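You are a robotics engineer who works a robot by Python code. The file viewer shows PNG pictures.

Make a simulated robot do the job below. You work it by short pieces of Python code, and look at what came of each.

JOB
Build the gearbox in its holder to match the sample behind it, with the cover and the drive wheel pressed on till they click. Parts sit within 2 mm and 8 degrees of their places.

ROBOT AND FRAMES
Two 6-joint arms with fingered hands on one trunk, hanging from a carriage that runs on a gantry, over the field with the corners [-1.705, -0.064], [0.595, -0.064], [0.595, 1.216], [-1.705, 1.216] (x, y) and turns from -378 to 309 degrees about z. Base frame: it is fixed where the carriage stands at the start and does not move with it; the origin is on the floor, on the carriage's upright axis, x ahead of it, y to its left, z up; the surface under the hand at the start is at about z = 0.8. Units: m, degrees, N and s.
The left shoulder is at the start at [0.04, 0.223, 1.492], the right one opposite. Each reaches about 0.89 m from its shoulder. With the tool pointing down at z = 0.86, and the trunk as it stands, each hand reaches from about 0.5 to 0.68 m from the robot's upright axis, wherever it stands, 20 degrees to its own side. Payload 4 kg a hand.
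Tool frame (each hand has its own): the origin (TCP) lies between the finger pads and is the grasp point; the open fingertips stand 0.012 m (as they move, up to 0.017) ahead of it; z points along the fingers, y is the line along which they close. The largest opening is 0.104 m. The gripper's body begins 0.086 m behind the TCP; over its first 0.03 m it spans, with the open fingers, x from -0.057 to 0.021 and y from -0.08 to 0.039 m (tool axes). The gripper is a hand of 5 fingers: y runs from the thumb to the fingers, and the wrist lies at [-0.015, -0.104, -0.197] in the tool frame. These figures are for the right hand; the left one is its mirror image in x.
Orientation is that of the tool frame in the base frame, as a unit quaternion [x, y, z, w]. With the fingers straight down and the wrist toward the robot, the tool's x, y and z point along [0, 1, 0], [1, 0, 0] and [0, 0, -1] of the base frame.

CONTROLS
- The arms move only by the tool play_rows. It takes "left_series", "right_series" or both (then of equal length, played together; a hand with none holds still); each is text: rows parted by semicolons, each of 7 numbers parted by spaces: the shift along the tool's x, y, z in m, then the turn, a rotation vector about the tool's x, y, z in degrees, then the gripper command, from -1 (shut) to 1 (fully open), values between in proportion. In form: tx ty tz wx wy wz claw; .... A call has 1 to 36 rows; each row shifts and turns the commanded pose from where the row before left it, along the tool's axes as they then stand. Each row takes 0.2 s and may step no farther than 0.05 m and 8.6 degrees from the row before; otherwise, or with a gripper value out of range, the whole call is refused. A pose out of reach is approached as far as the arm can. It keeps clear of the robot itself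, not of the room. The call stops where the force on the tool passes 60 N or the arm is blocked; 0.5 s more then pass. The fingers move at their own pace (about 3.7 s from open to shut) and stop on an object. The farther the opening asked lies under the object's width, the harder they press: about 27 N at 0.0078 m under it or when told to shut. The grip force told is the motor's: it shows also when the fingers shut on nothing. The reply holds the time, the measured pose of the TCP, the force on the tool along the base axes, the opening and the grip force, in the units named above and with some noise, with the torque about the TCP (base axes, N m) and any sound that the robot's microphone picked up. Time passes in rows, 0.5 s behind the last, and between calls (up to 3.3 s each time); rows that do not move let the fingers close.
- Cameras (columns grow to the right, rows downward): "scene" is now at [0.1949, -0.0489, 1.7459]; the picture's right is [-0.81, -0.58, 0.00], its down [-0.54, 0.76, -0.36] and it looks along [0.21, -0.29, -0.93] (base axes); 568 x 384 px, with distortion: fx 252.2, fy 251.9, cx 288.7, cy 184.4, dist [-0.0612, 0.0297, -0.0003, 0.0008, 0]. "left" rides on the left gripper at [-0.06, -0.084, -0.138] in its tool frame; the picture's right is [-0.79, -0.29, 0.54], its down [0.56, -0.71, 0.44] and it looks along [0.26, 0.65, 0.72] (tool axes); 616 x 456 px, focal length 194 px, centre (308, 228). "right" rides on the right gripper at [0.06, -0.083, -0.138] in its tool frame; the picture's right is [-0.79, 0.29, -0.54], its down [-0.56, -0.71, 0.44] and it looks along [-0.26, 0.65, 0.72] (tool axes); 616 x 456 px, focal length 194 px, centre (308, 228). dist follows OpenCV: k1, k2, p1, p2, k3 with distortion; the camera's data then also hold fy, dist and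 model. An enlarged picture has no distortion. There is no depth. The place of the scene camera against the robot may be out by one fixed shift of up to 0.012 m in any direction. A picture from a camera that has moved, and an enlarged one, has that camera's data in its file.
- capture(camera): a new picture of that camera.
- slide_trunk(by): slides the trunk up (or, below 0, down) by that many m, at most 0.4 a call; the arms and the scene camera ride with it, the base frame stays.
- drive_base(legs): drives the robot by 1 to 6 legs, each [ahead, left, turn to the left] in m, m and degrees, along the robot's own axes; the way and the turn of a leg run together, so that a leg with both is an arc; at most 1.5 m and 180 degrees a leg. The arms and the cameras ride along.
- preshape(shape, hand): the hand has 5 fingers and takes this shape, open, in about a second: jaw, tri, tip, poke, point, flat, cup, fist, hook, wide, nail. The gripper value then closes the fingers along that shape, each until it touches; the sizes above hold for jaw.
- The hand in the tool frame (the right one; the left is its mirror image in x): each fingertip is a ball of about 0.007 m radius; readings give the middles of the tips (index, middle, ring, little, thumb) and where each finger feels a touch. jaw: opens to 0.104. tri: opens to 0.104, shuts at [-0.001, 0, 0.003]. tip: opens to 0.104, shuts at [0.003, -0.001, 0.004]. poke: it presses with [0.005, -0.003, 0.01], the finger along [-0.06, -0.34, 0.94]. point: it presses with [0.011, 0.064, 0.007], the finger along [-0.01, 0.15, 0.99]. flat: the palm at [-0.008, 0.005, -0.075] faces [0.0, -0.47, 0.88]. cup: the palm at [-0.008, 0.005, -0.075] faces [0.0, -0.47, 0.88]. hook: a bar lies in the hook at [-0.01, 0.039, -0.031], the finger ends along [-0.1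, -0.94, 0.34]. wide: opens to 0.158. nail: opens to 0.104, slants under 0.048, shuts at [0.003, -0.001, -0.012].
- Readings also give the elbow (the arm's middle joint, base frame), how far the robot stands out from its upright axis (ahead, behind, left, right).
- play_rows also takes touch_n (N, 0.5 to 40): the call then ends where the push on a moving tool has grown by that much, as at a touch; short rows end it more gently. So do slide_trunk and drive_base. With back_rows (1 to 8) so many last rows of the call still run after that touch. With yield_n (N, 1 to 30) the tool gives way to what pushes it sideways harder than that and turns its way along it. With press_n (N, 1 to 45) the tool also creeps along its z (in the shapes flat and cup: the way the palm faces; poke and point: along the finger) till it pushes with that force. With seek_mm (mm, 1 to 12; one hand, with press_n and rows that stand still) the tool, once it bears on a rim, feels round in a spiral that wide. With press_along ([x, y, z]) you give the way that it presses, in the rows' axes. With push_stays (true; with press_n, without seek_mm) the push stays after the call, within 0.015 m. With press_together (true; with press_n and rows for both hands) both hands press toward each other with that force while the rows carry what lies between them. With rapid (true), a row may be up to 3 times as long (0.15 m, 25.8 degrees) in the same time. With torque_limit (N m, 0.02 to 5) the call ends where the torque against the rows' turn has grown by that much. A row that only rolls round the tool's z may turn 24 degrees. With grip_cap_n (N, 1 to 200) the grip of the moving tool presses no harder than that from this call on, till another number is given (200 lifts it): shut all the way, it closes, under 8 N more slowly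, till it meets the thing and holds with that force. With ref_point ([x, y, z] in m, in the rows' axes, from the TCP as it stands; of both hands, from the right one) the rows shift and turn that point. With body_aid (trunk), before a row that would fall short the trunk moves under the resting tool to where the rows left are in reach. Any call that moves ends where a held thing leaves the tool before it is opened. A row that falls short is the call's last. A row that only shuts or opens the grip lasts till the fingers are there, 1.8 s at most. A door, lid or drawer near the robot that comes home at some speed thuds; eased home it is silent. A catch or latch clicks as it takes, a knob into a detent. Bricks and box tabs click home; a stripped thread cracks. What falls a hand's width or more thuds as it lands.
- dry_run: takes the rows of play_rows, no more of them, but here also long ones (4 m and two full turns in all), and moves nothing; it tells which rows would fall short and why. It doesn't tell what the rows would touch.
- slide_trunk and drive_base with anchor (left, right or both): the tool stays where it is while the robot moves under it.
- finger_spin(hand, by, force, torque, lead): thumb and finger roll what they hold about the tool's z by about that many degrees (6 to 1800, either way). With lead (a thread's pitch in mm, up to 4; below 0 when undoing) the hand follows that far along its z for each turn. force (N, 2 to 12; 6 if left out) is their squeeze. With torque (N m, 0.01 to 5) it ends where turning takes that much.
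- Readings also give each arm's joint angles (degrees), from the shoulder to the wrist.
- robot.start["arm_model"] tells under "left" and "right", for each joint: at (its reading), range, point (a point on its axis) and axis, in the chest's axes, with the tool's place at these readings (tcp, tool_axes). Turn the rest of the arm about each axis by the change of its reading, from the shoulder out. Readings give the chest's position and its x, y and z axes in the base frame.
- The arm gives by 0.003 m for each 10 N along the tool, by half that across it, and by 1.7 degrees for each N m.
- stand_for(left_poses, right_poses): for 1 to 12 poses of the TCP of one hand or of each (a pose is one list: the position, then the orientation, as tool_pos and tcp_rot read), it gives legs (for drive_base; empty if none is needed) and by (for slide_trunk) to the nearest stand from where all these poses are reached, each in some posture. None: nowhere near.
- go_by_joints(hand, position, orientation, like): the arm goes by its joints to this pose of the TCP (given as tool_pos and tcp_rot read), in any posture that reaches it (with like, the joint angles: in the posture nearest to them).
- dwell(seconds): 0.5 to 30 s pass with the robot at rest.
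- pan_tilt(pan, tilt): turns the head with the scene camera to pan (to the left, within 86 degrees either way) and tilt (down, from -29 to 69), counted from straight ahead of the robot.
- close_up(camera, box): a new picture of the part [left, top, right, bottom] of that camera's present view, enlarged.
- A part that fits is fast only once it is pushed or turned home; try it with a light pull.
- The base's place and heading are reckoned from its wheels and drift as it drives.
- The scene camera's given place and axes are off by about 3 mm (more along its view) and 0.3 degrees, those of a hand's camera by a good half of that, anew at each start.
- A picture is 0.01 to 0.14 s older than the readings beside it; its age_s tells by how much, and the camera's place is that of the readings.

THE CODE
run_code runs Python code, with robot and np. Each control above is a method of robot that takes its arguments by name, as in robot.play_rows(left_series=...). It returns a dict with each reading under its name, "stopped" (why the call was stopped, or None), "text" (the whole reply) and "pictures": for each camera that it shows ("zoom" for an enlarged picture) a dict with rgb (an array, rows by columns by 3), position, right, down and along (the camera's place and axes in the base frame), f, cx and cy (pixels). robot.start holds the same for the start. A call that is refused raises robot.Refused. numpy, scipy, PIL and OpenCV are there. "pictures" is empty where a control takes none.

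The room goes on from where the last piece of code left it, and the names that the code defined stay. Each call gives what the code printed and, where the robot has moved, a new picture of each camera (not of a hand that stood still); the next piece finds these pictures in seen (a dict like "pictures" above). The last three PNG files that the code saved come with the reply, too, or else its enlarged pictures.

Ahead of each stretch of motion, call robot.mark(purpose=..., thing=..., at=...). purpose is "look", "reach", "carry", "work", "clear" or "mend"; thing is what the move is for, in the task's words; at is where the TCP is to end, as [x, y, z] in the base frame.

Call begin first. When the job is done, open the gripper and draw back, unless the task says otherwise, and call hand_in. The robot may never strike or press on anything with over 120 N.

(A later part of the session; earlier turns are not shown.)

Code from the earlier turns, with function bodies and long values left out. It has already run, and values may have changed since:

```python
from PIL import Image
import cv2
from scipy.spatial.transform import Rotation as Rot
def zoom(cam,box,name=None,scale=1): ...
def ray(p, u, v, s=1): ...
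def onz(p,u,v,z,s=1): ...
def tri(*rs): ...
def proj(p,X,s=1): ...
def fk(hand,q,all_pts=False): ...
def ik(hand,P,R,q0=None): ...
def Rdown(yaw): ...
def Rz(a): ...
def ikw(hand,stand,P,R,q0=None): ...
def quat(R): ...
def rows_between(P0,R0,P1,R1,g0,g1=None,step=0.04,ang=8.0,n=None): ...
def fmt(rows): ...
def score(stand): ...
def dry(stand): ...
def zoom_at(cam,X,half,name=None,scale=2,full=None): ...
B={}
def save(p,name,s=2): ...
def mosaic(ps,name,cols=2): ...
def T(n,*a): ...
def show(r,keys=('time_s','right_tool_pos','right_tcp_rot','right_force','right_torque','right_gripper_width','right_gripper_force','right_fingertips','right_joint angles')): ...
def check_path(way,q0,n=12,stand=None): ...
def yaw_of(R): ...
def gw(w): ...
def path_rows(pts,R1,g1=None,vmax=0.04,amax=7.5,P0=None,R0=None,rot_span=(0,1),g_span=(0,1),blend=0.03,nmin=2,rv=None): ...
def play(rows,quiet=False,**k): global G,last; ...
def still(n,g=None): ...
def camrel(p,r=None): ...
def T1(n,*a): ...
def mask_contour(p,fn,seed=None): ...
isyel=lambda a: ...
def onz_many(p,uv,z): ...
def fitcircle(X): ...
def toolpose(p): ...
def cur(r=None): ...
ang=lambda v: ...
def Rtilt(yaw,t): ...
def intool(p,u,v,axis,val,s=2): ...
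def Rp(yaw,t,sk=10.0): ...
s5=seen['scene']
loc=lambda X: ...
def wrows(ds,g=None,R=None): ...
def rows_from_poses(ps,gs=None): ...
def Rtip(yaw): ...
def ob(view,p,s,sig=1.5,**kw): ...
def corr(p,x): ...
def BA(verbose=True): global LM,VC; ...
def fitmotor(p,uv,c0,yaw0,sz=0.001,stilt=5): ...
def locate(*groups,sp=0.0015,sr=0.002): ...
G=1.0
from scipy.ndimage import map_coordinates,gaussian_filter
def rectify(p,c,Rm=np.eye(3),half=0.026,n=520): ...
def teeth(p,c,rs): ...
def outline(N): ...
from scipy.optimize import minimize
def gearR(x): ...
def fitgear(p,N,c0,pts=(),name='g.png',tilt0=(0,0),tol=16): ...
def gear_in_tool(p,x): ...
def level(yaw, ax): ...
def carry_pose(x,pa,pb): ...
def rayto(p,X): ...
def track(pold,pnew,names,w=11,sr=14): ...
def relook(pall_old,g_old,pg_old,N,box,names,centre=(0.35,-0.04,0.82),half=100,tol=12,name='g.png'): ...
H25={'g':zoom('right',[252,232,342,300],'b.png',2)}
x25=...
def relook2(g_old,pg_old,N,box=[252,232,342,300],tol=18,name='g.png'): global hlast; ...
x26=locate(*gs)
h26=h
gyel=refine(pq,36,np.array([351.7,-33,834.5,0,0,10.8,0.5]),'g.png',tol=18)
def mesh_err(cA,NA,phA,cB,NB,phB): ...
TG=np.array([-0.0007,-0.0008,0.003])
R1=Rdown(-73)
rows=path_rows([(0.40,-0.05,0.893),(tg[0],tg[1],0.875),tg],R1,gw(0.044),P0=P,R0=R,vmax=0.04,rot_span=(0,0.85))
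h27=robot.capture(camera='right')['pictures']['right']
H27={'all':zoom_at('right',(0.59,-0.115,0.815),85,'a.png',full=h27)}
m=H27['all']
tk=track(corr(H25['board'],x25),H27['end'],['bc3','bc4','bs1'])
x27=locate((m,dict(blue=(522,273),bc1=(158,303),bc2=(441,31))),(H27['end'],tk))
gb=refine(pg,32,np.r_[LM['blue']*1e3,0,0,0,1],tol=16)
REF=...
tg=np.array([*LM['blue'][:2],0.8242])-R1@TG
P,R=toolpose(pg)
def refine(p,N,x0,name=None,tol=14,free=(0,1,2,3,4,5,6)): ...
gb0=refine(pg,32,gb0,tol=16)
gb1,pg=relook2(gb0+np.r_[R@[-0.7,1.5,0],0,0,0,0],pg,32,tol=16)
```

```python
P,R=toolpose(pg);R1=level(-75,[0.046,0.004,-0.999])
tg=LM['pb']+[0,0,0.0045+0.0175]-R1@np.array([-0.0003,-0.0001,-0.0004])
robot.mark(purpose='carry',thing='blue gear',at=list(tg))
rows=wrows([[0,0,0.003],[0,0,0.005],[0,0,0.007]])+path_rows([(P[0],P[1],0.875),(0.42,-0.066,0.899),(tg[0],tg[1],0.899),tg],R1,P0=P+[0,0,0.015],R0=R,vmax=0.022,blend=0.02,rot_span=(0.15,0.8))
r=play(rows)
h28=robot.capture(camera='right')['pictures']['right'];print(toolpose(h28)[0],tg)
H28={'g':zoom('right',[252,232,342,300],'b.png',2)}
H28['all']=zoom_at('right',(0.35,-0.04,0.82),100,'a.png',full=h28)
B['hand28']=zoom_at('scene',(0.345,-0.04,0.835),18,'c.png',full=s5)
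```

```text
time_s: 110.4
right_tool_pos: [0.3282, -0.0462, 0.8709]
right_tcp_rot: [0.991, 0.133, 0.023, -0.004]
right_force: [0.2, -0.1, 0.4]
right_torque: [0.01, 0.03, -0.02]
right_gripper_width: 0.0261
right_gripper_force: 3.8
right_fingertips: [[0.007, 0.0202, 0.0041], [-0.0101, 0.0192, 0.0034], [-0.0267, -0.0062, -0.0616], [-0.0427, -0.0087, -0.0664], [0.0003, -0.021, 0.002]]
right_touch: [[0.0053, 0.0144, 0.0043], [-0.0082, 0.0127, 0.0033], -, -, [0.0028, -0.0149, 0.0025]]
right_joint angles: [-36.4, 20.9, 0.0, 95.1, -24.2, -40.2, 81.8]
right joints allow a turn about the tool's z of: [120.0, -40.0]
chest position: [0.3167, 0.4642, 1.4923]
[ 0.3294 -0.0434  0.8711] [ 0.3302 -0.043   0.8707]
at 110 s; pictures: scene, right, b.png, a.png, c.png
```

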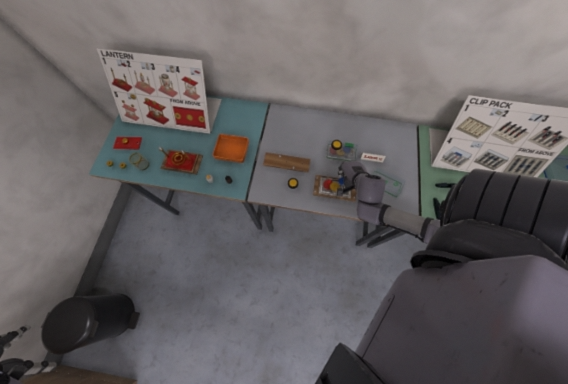

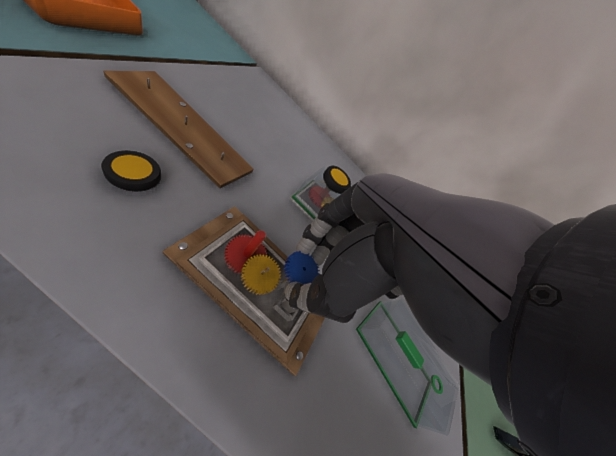

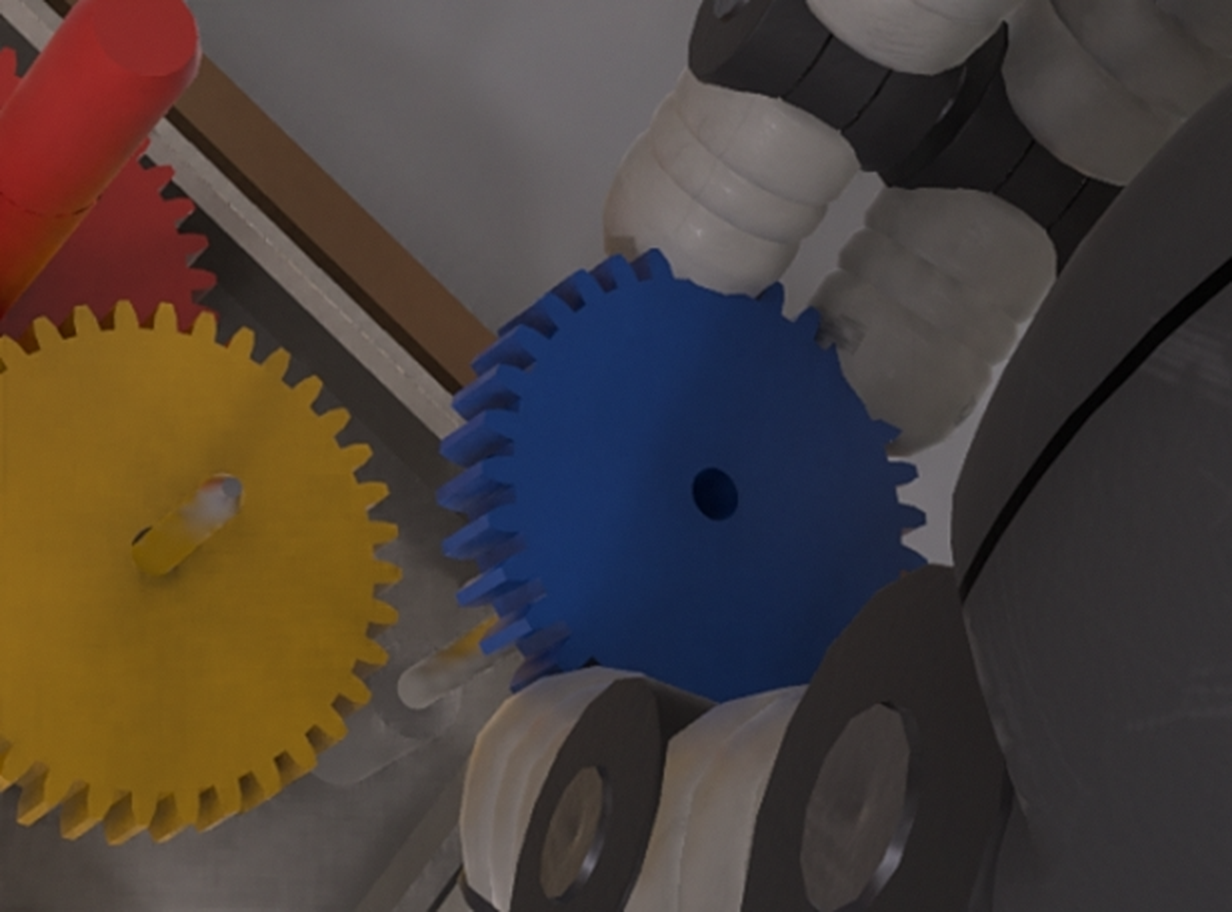

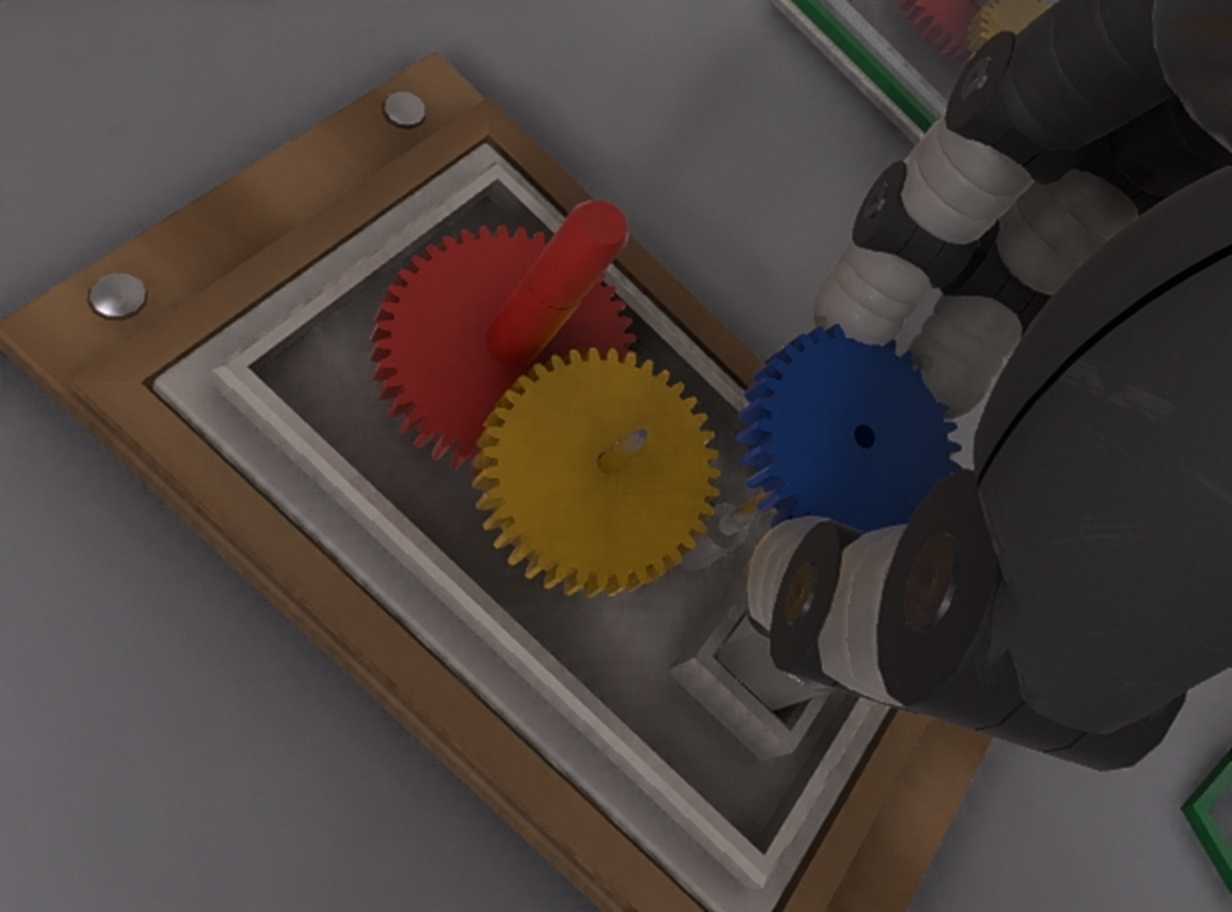

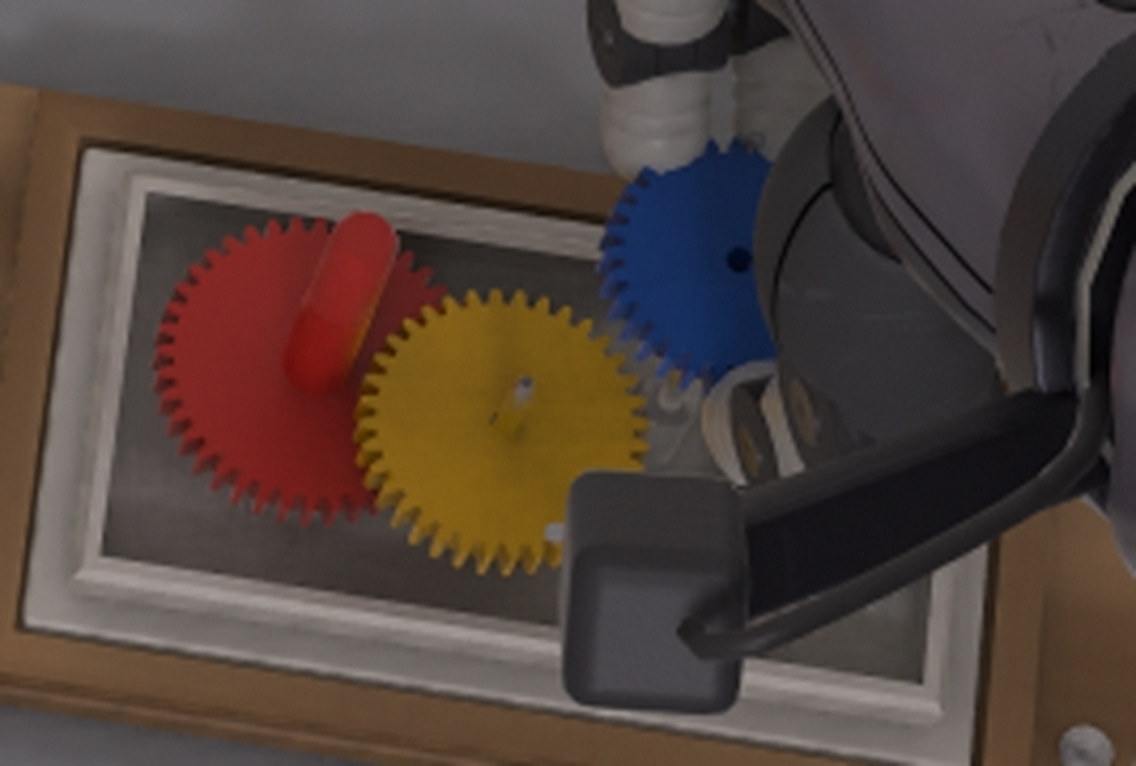

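```python
m=H28['all'];LM['bblu']=np.array([0.3298,-0.043,0.8272])
H28['board']=zoom_at('right',(0.52,-0.11,0.81),70,full=h28)
tkb=track(corr(H25['board'],x25),H28['board'],['bc3','bc4','bs1']);print(list(tkb))
x28=locate((m,dict(sc1=(405,107),sc2=(119,294),plPM=(487,141),plPP=(154,381),rPM=(497,179),rPP=(245,367),rMP=(762,855),kPP=(695,657),kMP=(793,751))),(H28['g'],dict(py=(231,486),bblu=(414,691))),(H28['board'],tkb))
pg2=corr(H28['g'],x28);g0=carry_pose(gb1,pg,pg2);print(g0)
gb2=refine(pg2,32,g0+[0,0,0,1,-4,0,0],'g.png',tol=12)
print('mouth',gb2[:3]*1e-3-0.0175*gearR(gb2)[:,2],'pin',LM['pb'])
refine(corr(m,x28),36,gyel,tol=18)
pg=pg2
REF=[(corr(m,x28),['sc1','sc2','plPM','plPP','rMP','rPM','rPP','kPP'],(0.355,-0.04,0.82),115),(corr(H28['board'],x28),['bc3','bc4','bs1'],(0.52,-0.11,0.81),70)]
H28['cover']=zoom('right',[340,295,475,445],'a.png',2)
```

```text
['bc3', 'bs1']
corr [ 0.12 -1.45 -0.06] [-0.04 -0.03  0.12] res [-0.8  0.2 -1.7 -0.2 -0.1  0.6 -0.7  0.8  1.2 -0.   3.  -0.6  1.  -0.4 -0.9  0.8 -0.4  0.7 -0.1  0.8  0.  -1.4 -7.3 -0.8  0.5 -0. ]
[329.4088 -44.9298 871.4764   0.0683   0.1069  -3.7347   0.6482]
gear [329.48 -45.32 870.79   0.92  -2.2   -4.46   0.91] score 0.33
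mouth [ 0.3302 -0.045   0.8533] pin [ 0.3298 -0.043   0.8491]
gear [351.96 -32.92 834.8    0.26  -0.12   9.69   0.76] score 0.51
at 110 s; pictures: g.png, a.png
```

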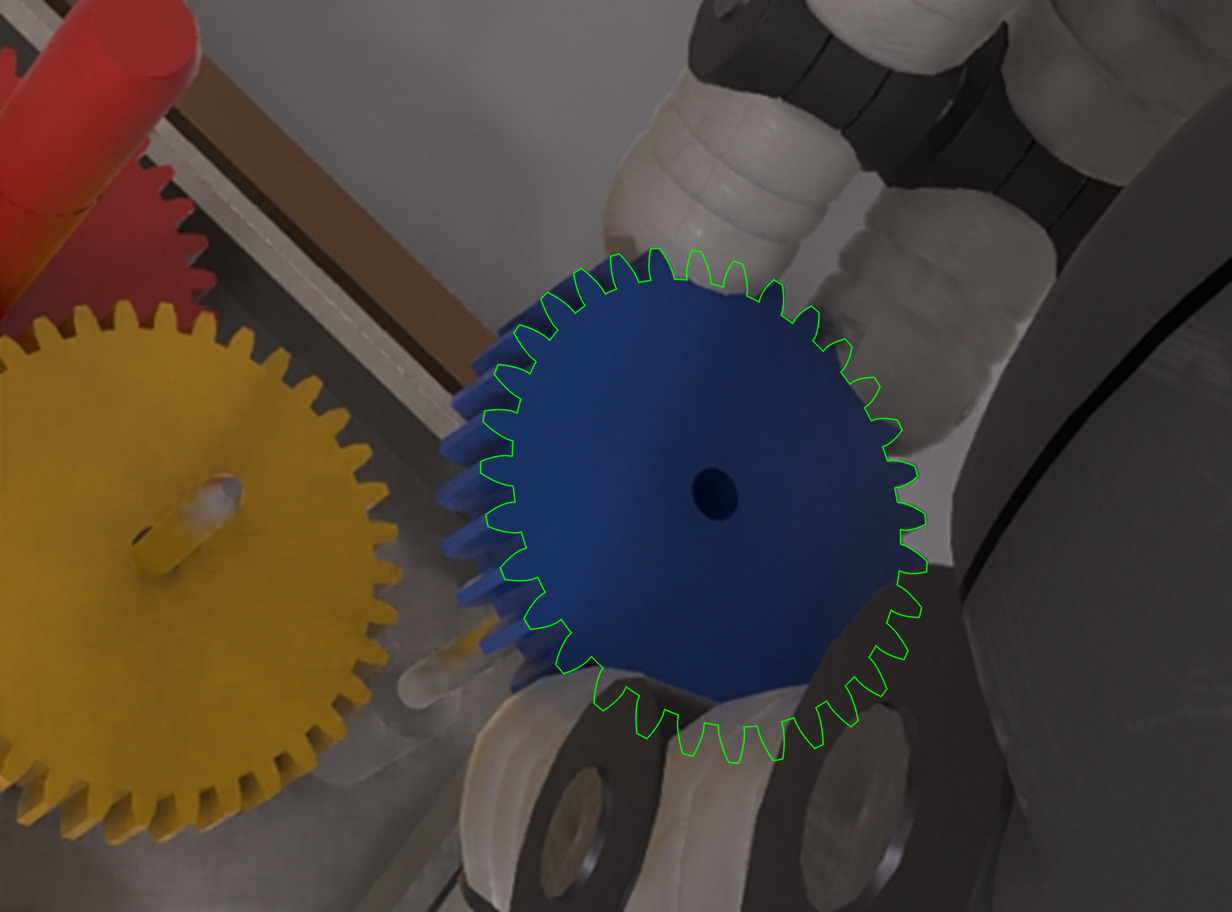

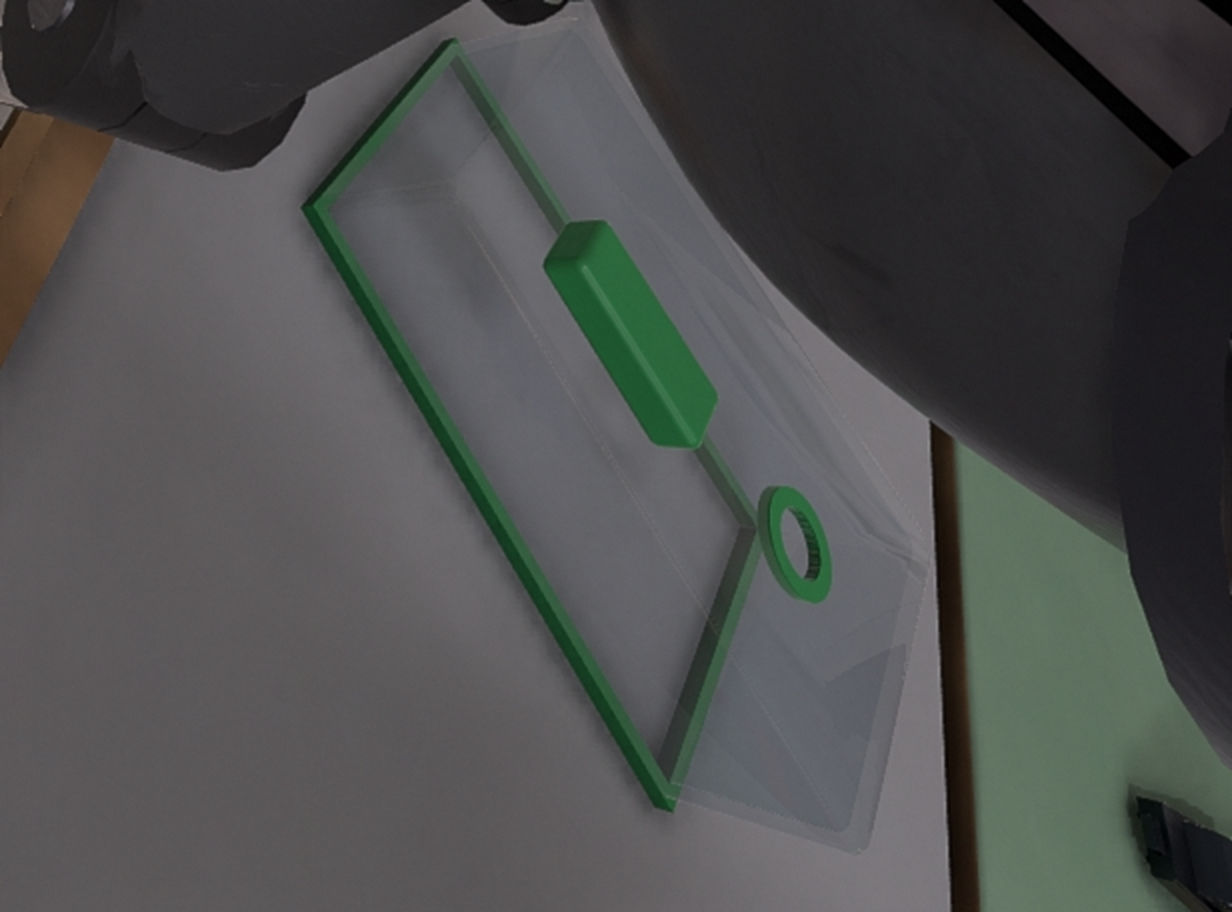

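```python
def about(point,rvec_deg,shift,P,R,n=2):
    D=Rot.from_rotvec(np.radians(rvec_deg)).as_matrix()
    return rows_between(P,R,point+D@(P-point)+shift,D@R,G,n=n)
mouth=lambda g,hh:g[:3]*1e-3-hh*gearR(g)[:,2]
P,R=toolpose(pg);pin=LM['pb']+[0.0001,0.0001,0]
robot.mark(purpose='carry',thing='blue gear',at=[0.330,-0.043,0.845])
r=play(about(mouth(gb2,0.0175),[-0.9,2.2,0.3],np.array([-0.0003,0.002,-0.0027]),P,R,3),quiet=True)
gb3=gb2
for it in range(2):
    gb3,pg=relook2(gb3,pg,32,tol=12);e=mouth(gb3,0.0175)-pin;print('err',e*1e3)
    if np.linalg.norm(e[:2])<0.0008:
        k=int(np.ceil((e[2]+0.003)/0.0008))
        r=play(wrows([[-e[0]/2,-e[1]/2,-0.0008]]+[[0,0,-0.0008]]*(k-1)),touch_n=1.8)
        gb3,pg=relook2(gb3,pg,32,tol=12);print('err',(mouth(gb3,0.0175)-pin)*1e3);break
    if it==0:r=play(wrows([[-e[0]*0.7,-e[1]*0.7,-max(0,e[2]-0.0012)]]),quiet=True)
```

```text
corr [ 1.62 -0.82  0.69] [-0.01 -0.01  0.13] res [-0.1 -0.  -0.1  0.  -0.1 -0.  -0.   0.1  0.1 -0.2  0.5 -0.1  0.1  0.1  0.2 -0.1 -0.3  0.  -0.1  0.1 -0.5 -0. ]
if fixed in hand [329.41 -42.48 868.67   0.06  -0.15  -4.16   0.91]
gear [328.99 -42.6  868.85   0.28  -0.31  -2.27   1.02] score 0.33
err [-0.8432  0.3404  2.2222]
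corr [ 0.5  -0.83  0.28] [-0.02 -0.01  0.09] res [-0.2 -0.   0.1  0.1 -0.1  0.1  0.   0.2 -0.  -0.1  0.2 -0.1  0.2  0.3  0.1 -0.3 -0.  -0.1 -0.1  0.1 -0.4 -0.2]
if fixed in hand [330.16 -43.   867.09   0.33  -0.27  -2.28   1.02]
gear [330.24 -43.02 866.7    0.54   2.43  -2.51   0.87] score 0.33
err [-0.4266  0.003   0.0833]
time_s: 113.1
right_tool_pos: [0.3283, -0.0415, 0.8625]
right_tcp_rot: [0.991, 0.135, 0.005, 0.004]
right_force: [0.0, -0.1, 0.3]
right_torque: [-0.01, 0.02, -0.03]
right_gripper_width: 0.0254
right_gripper_force: 2.9
right_fingertips: [[0.007, 0.0202, 0.0041], [-0.0101, 0.0192, 0.0034], [-0.0266, -0.0065, -0.0613], [-0.0411, -0.0091, -0.0656], [-0.0016, -0.0224, 0.0025]]
right_touch: [[0.0056, 0.0139, 0.0046], [-0.0079, 0.0133, 0.0043], -, -, [0.0005, -0.0153, 0.0029]]
right_joint angles: [-35.1, 19.1, 0.0, 93.7, -26.2, -41.2, 80.0]
right joints allow a turn about the tool's z of: [120.0, -210.0]
chest position: [0.3167, 0.4643, 1.4923]
corr [ 2.03 -0.41  1.82] [-0.02 -0.02  0.09] res [-0.1 -0.1  0.2  0.2 -0.2 -0.  -0.2  0.3  0.  -0.1  0.3 -0.7 -0.1  0.2  0.3 -0.  -0.3  0.  -0.3 -0.1 -0.1  0.1]
if fixed in hand [329.97 -42.97 864.24   0.56   2.33  -2.46   0.87]
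gear [330.03 -42.81 864.47   0.58   2.24  -2.45   1.04] score 0.33
err [-0.5832  0.2188 -2.1497]
at 113 s; pictures: scene, right, g.png
```

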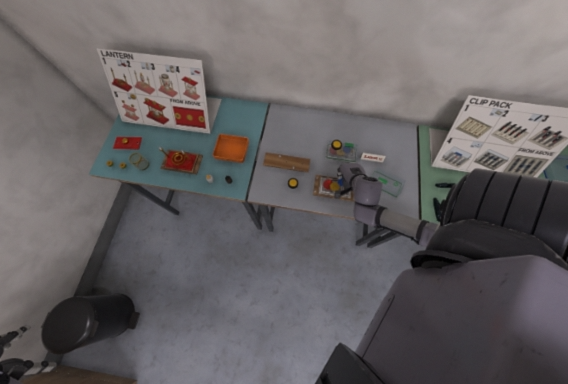

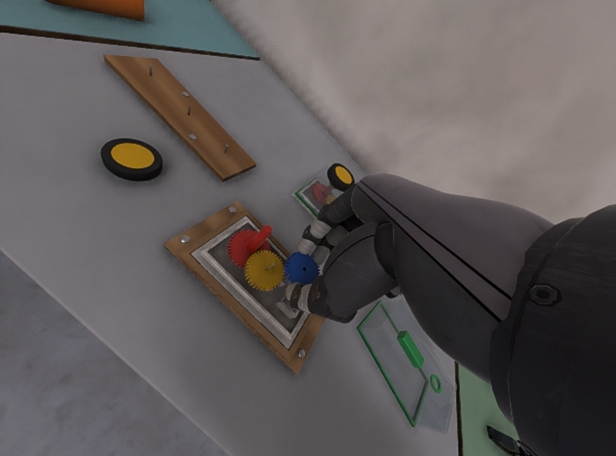

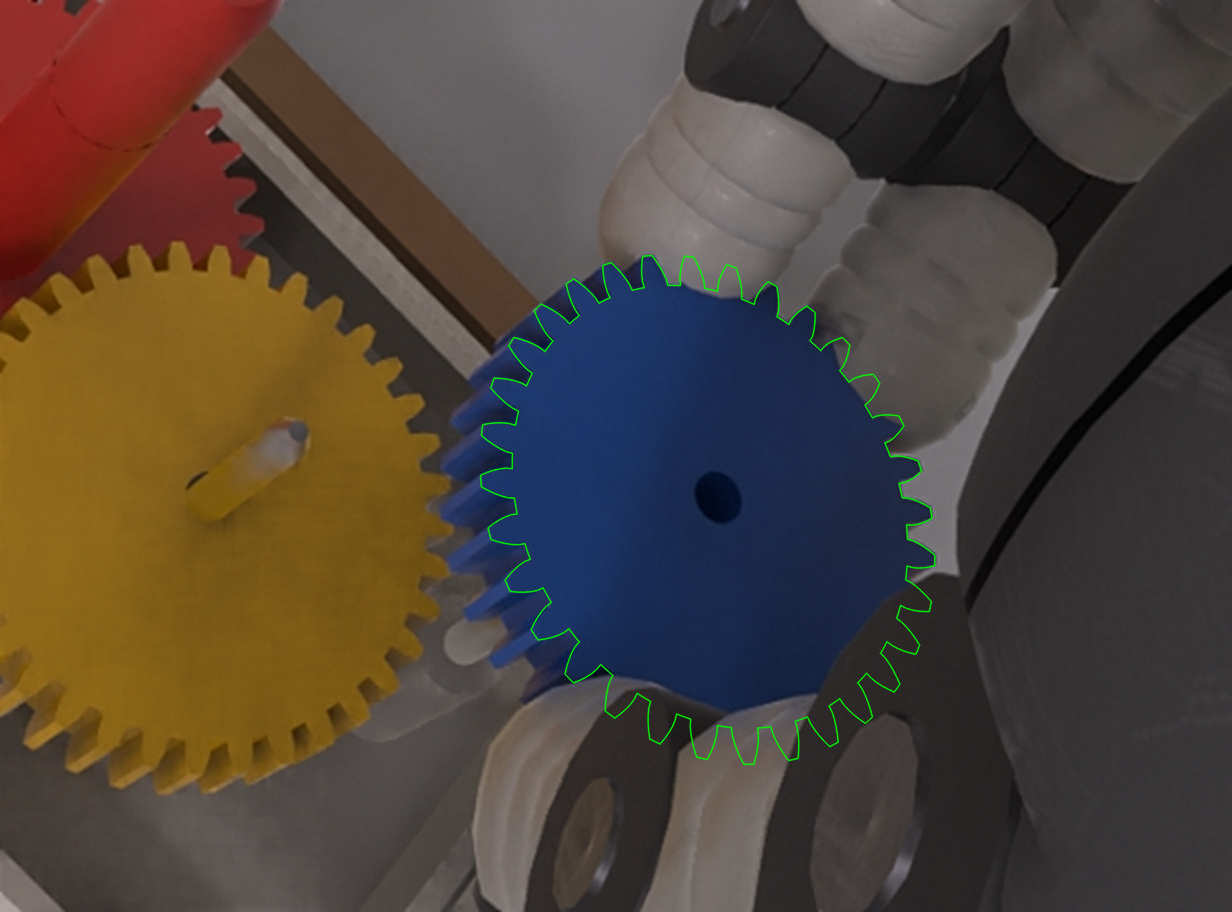

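```python
P,R=toolpose(pg);rv=[-0.4,-1.5,-1.5]
rows=about(gb3[:3]*1e-3,rv,np.array([0,0,-0.006]),P,R,3)
R2=Rot.from_rotvec(np.radians(rv)).as_matrix()@R
rows+=wrows([[0,0,-0.002]]*2+[[0,0,-0.0013]]*7,R=R2)
r=play(rows,touch_n=2.5)
gb4,pg=relook2(gb3,pg,32,tol=12)
```

```text
time_s: 115.8
right_tool_pos: [0.3298, -0.0443, 0.8434]
right_tcp_rot: [0.992, 0.122, 0.017, 0.006]
right_force: [-0.6, -0.9, 1.3]
right_torque: [-0.04, 0.0, 0.0]
right_gripper_width: 0.0255
right_gripper_force: 2.7
right_fingertips: [[0.007, 0.0191, 0.0039], [-0.0101, 0.0192, 0.0034], [-0.0266, -0.0065, -0.0613], [-0.0411, -0.0091, -0.0656], [0.0001, -0.0218, 0.0036]]
right_touch: [[0.0055, 0.0147, 0.0036], [-0.0082, 0.0127, 0.0037], -, -, [0.001, -0.0158, 0.0026]]
right_joint angles: [-33.3, 17.7, 0.0, 88.2, -30.1, -37.3, 84.7]
right joints allow a turn about the tool's z of: [120.0, -30.0]
chest position: [0.3165, 0.4643, 1.4923]
corr [-0.1  -0.71  0.25] [-0.    0.04  0.06] res [-0.2 -0.1 -0.1  0.2 -0.1  0.1 -0.2  0.3  0.1 -0.2  1.1 -1.  -0.2  0.3 -0.2  0.2 -0.4  0.  -0.   0.3]
if fixed in hand [330.35 -42.97 844.86   0.47   0.76  -3.91   1.04]
gear [330.09 -42.87 845.11   0.89   1.09  -4.44   0.95] score 0.34
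at 116 s; pictures: scene, right, g.png
```

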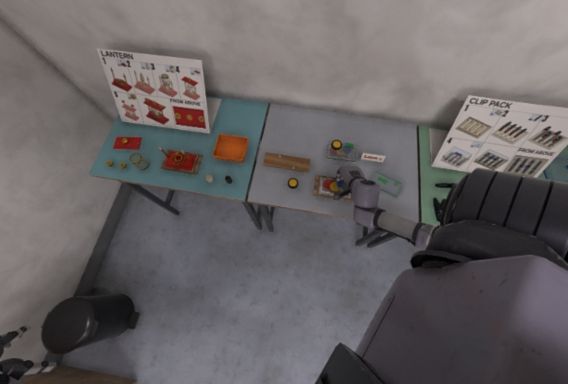

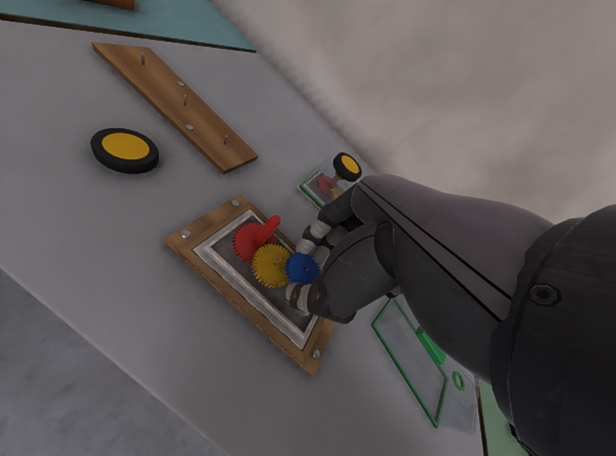

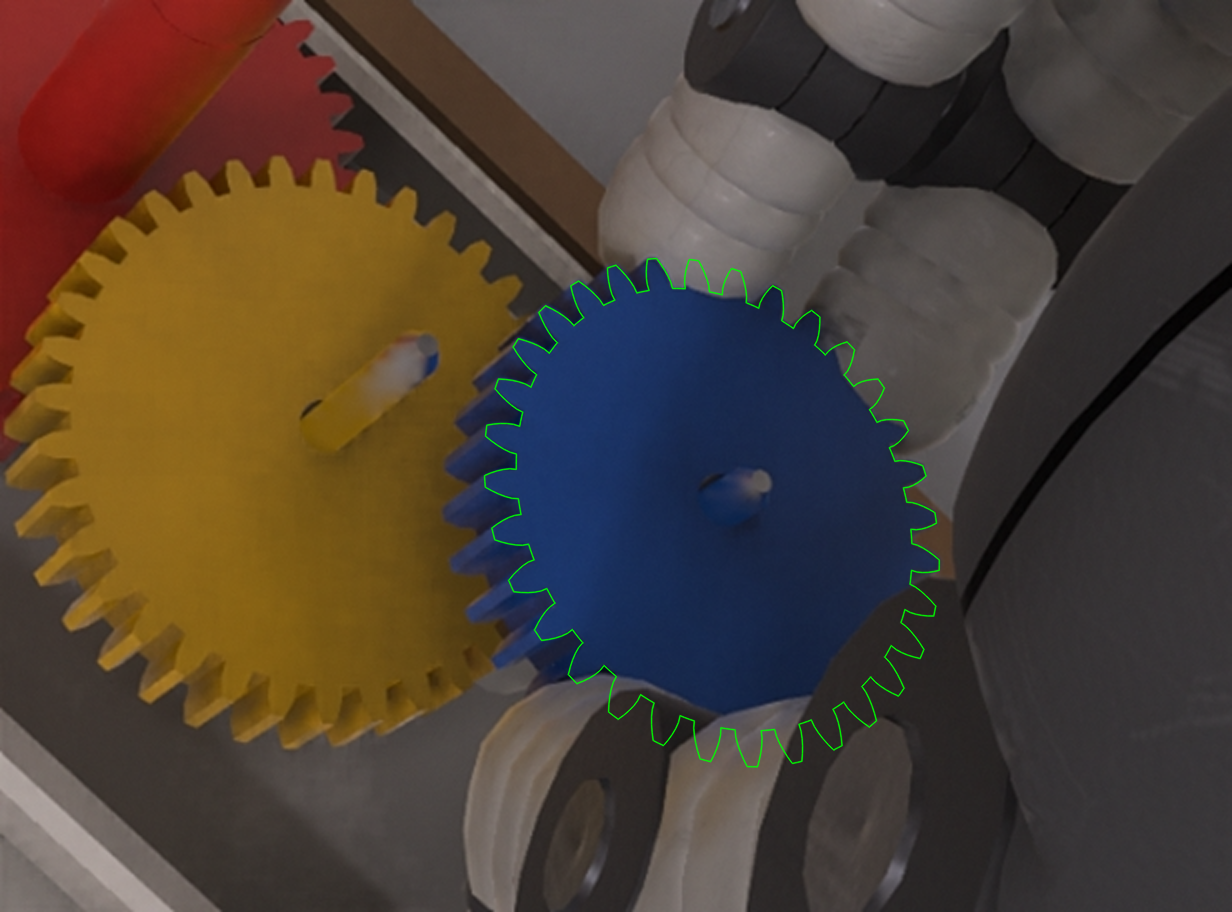

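```python
P,R=cur()
robot.mark(purpose='clear',thing='blue gear',at=[P[0],P[1],0.90])
r=play(still(2,gw(0.044))+wrows([[0,0,0.005],[0,0,0.012]],gw(0.044))+wrows([[0,0,0.02],[0,0,0.018]],gw(0.07)),quiet=True)
h29=robot.capture(camera='right')['pictures']['right'];gs=[]
for po,names,c,half in REF:
    pn=zoom_at('right',c,half,full=h29);gs.append((pn,track(po,pn,names)))
x29=locate(*gs)
pq=corr(zoom_at('right',(0.335,-0.038,0.835),48,full=h29),x29)
gblu=refine(pq,32,np.array([330,-43,844.6,0,0,-4.4,0.9]),'g.png',tol=14)
H29={'cover':corr(zoom_at('right',(0.143,-0.09,0.82),75,'a.png',full=h29),x29)}
save(B['cover2'],'b.png')
```

```text
corr [-0.28 -0.59  0.31] [-0.01  0.01  0.08] res [ 0.1 -0.1  0.1  0.1 -0.  -0.1  0.   0.1  0.1 -0.3 -0.5  0.3  0.2  0.1  0.5  0.  -0.3 -0.1 -0.   0.1 -0.1 -0.3]
gear [330.2  -42.33 845.22   0.22  -0.17  -5.09   1.48] score 0.64
at 118 s; pictures: scene, right, g.png, a.png, b.png
```

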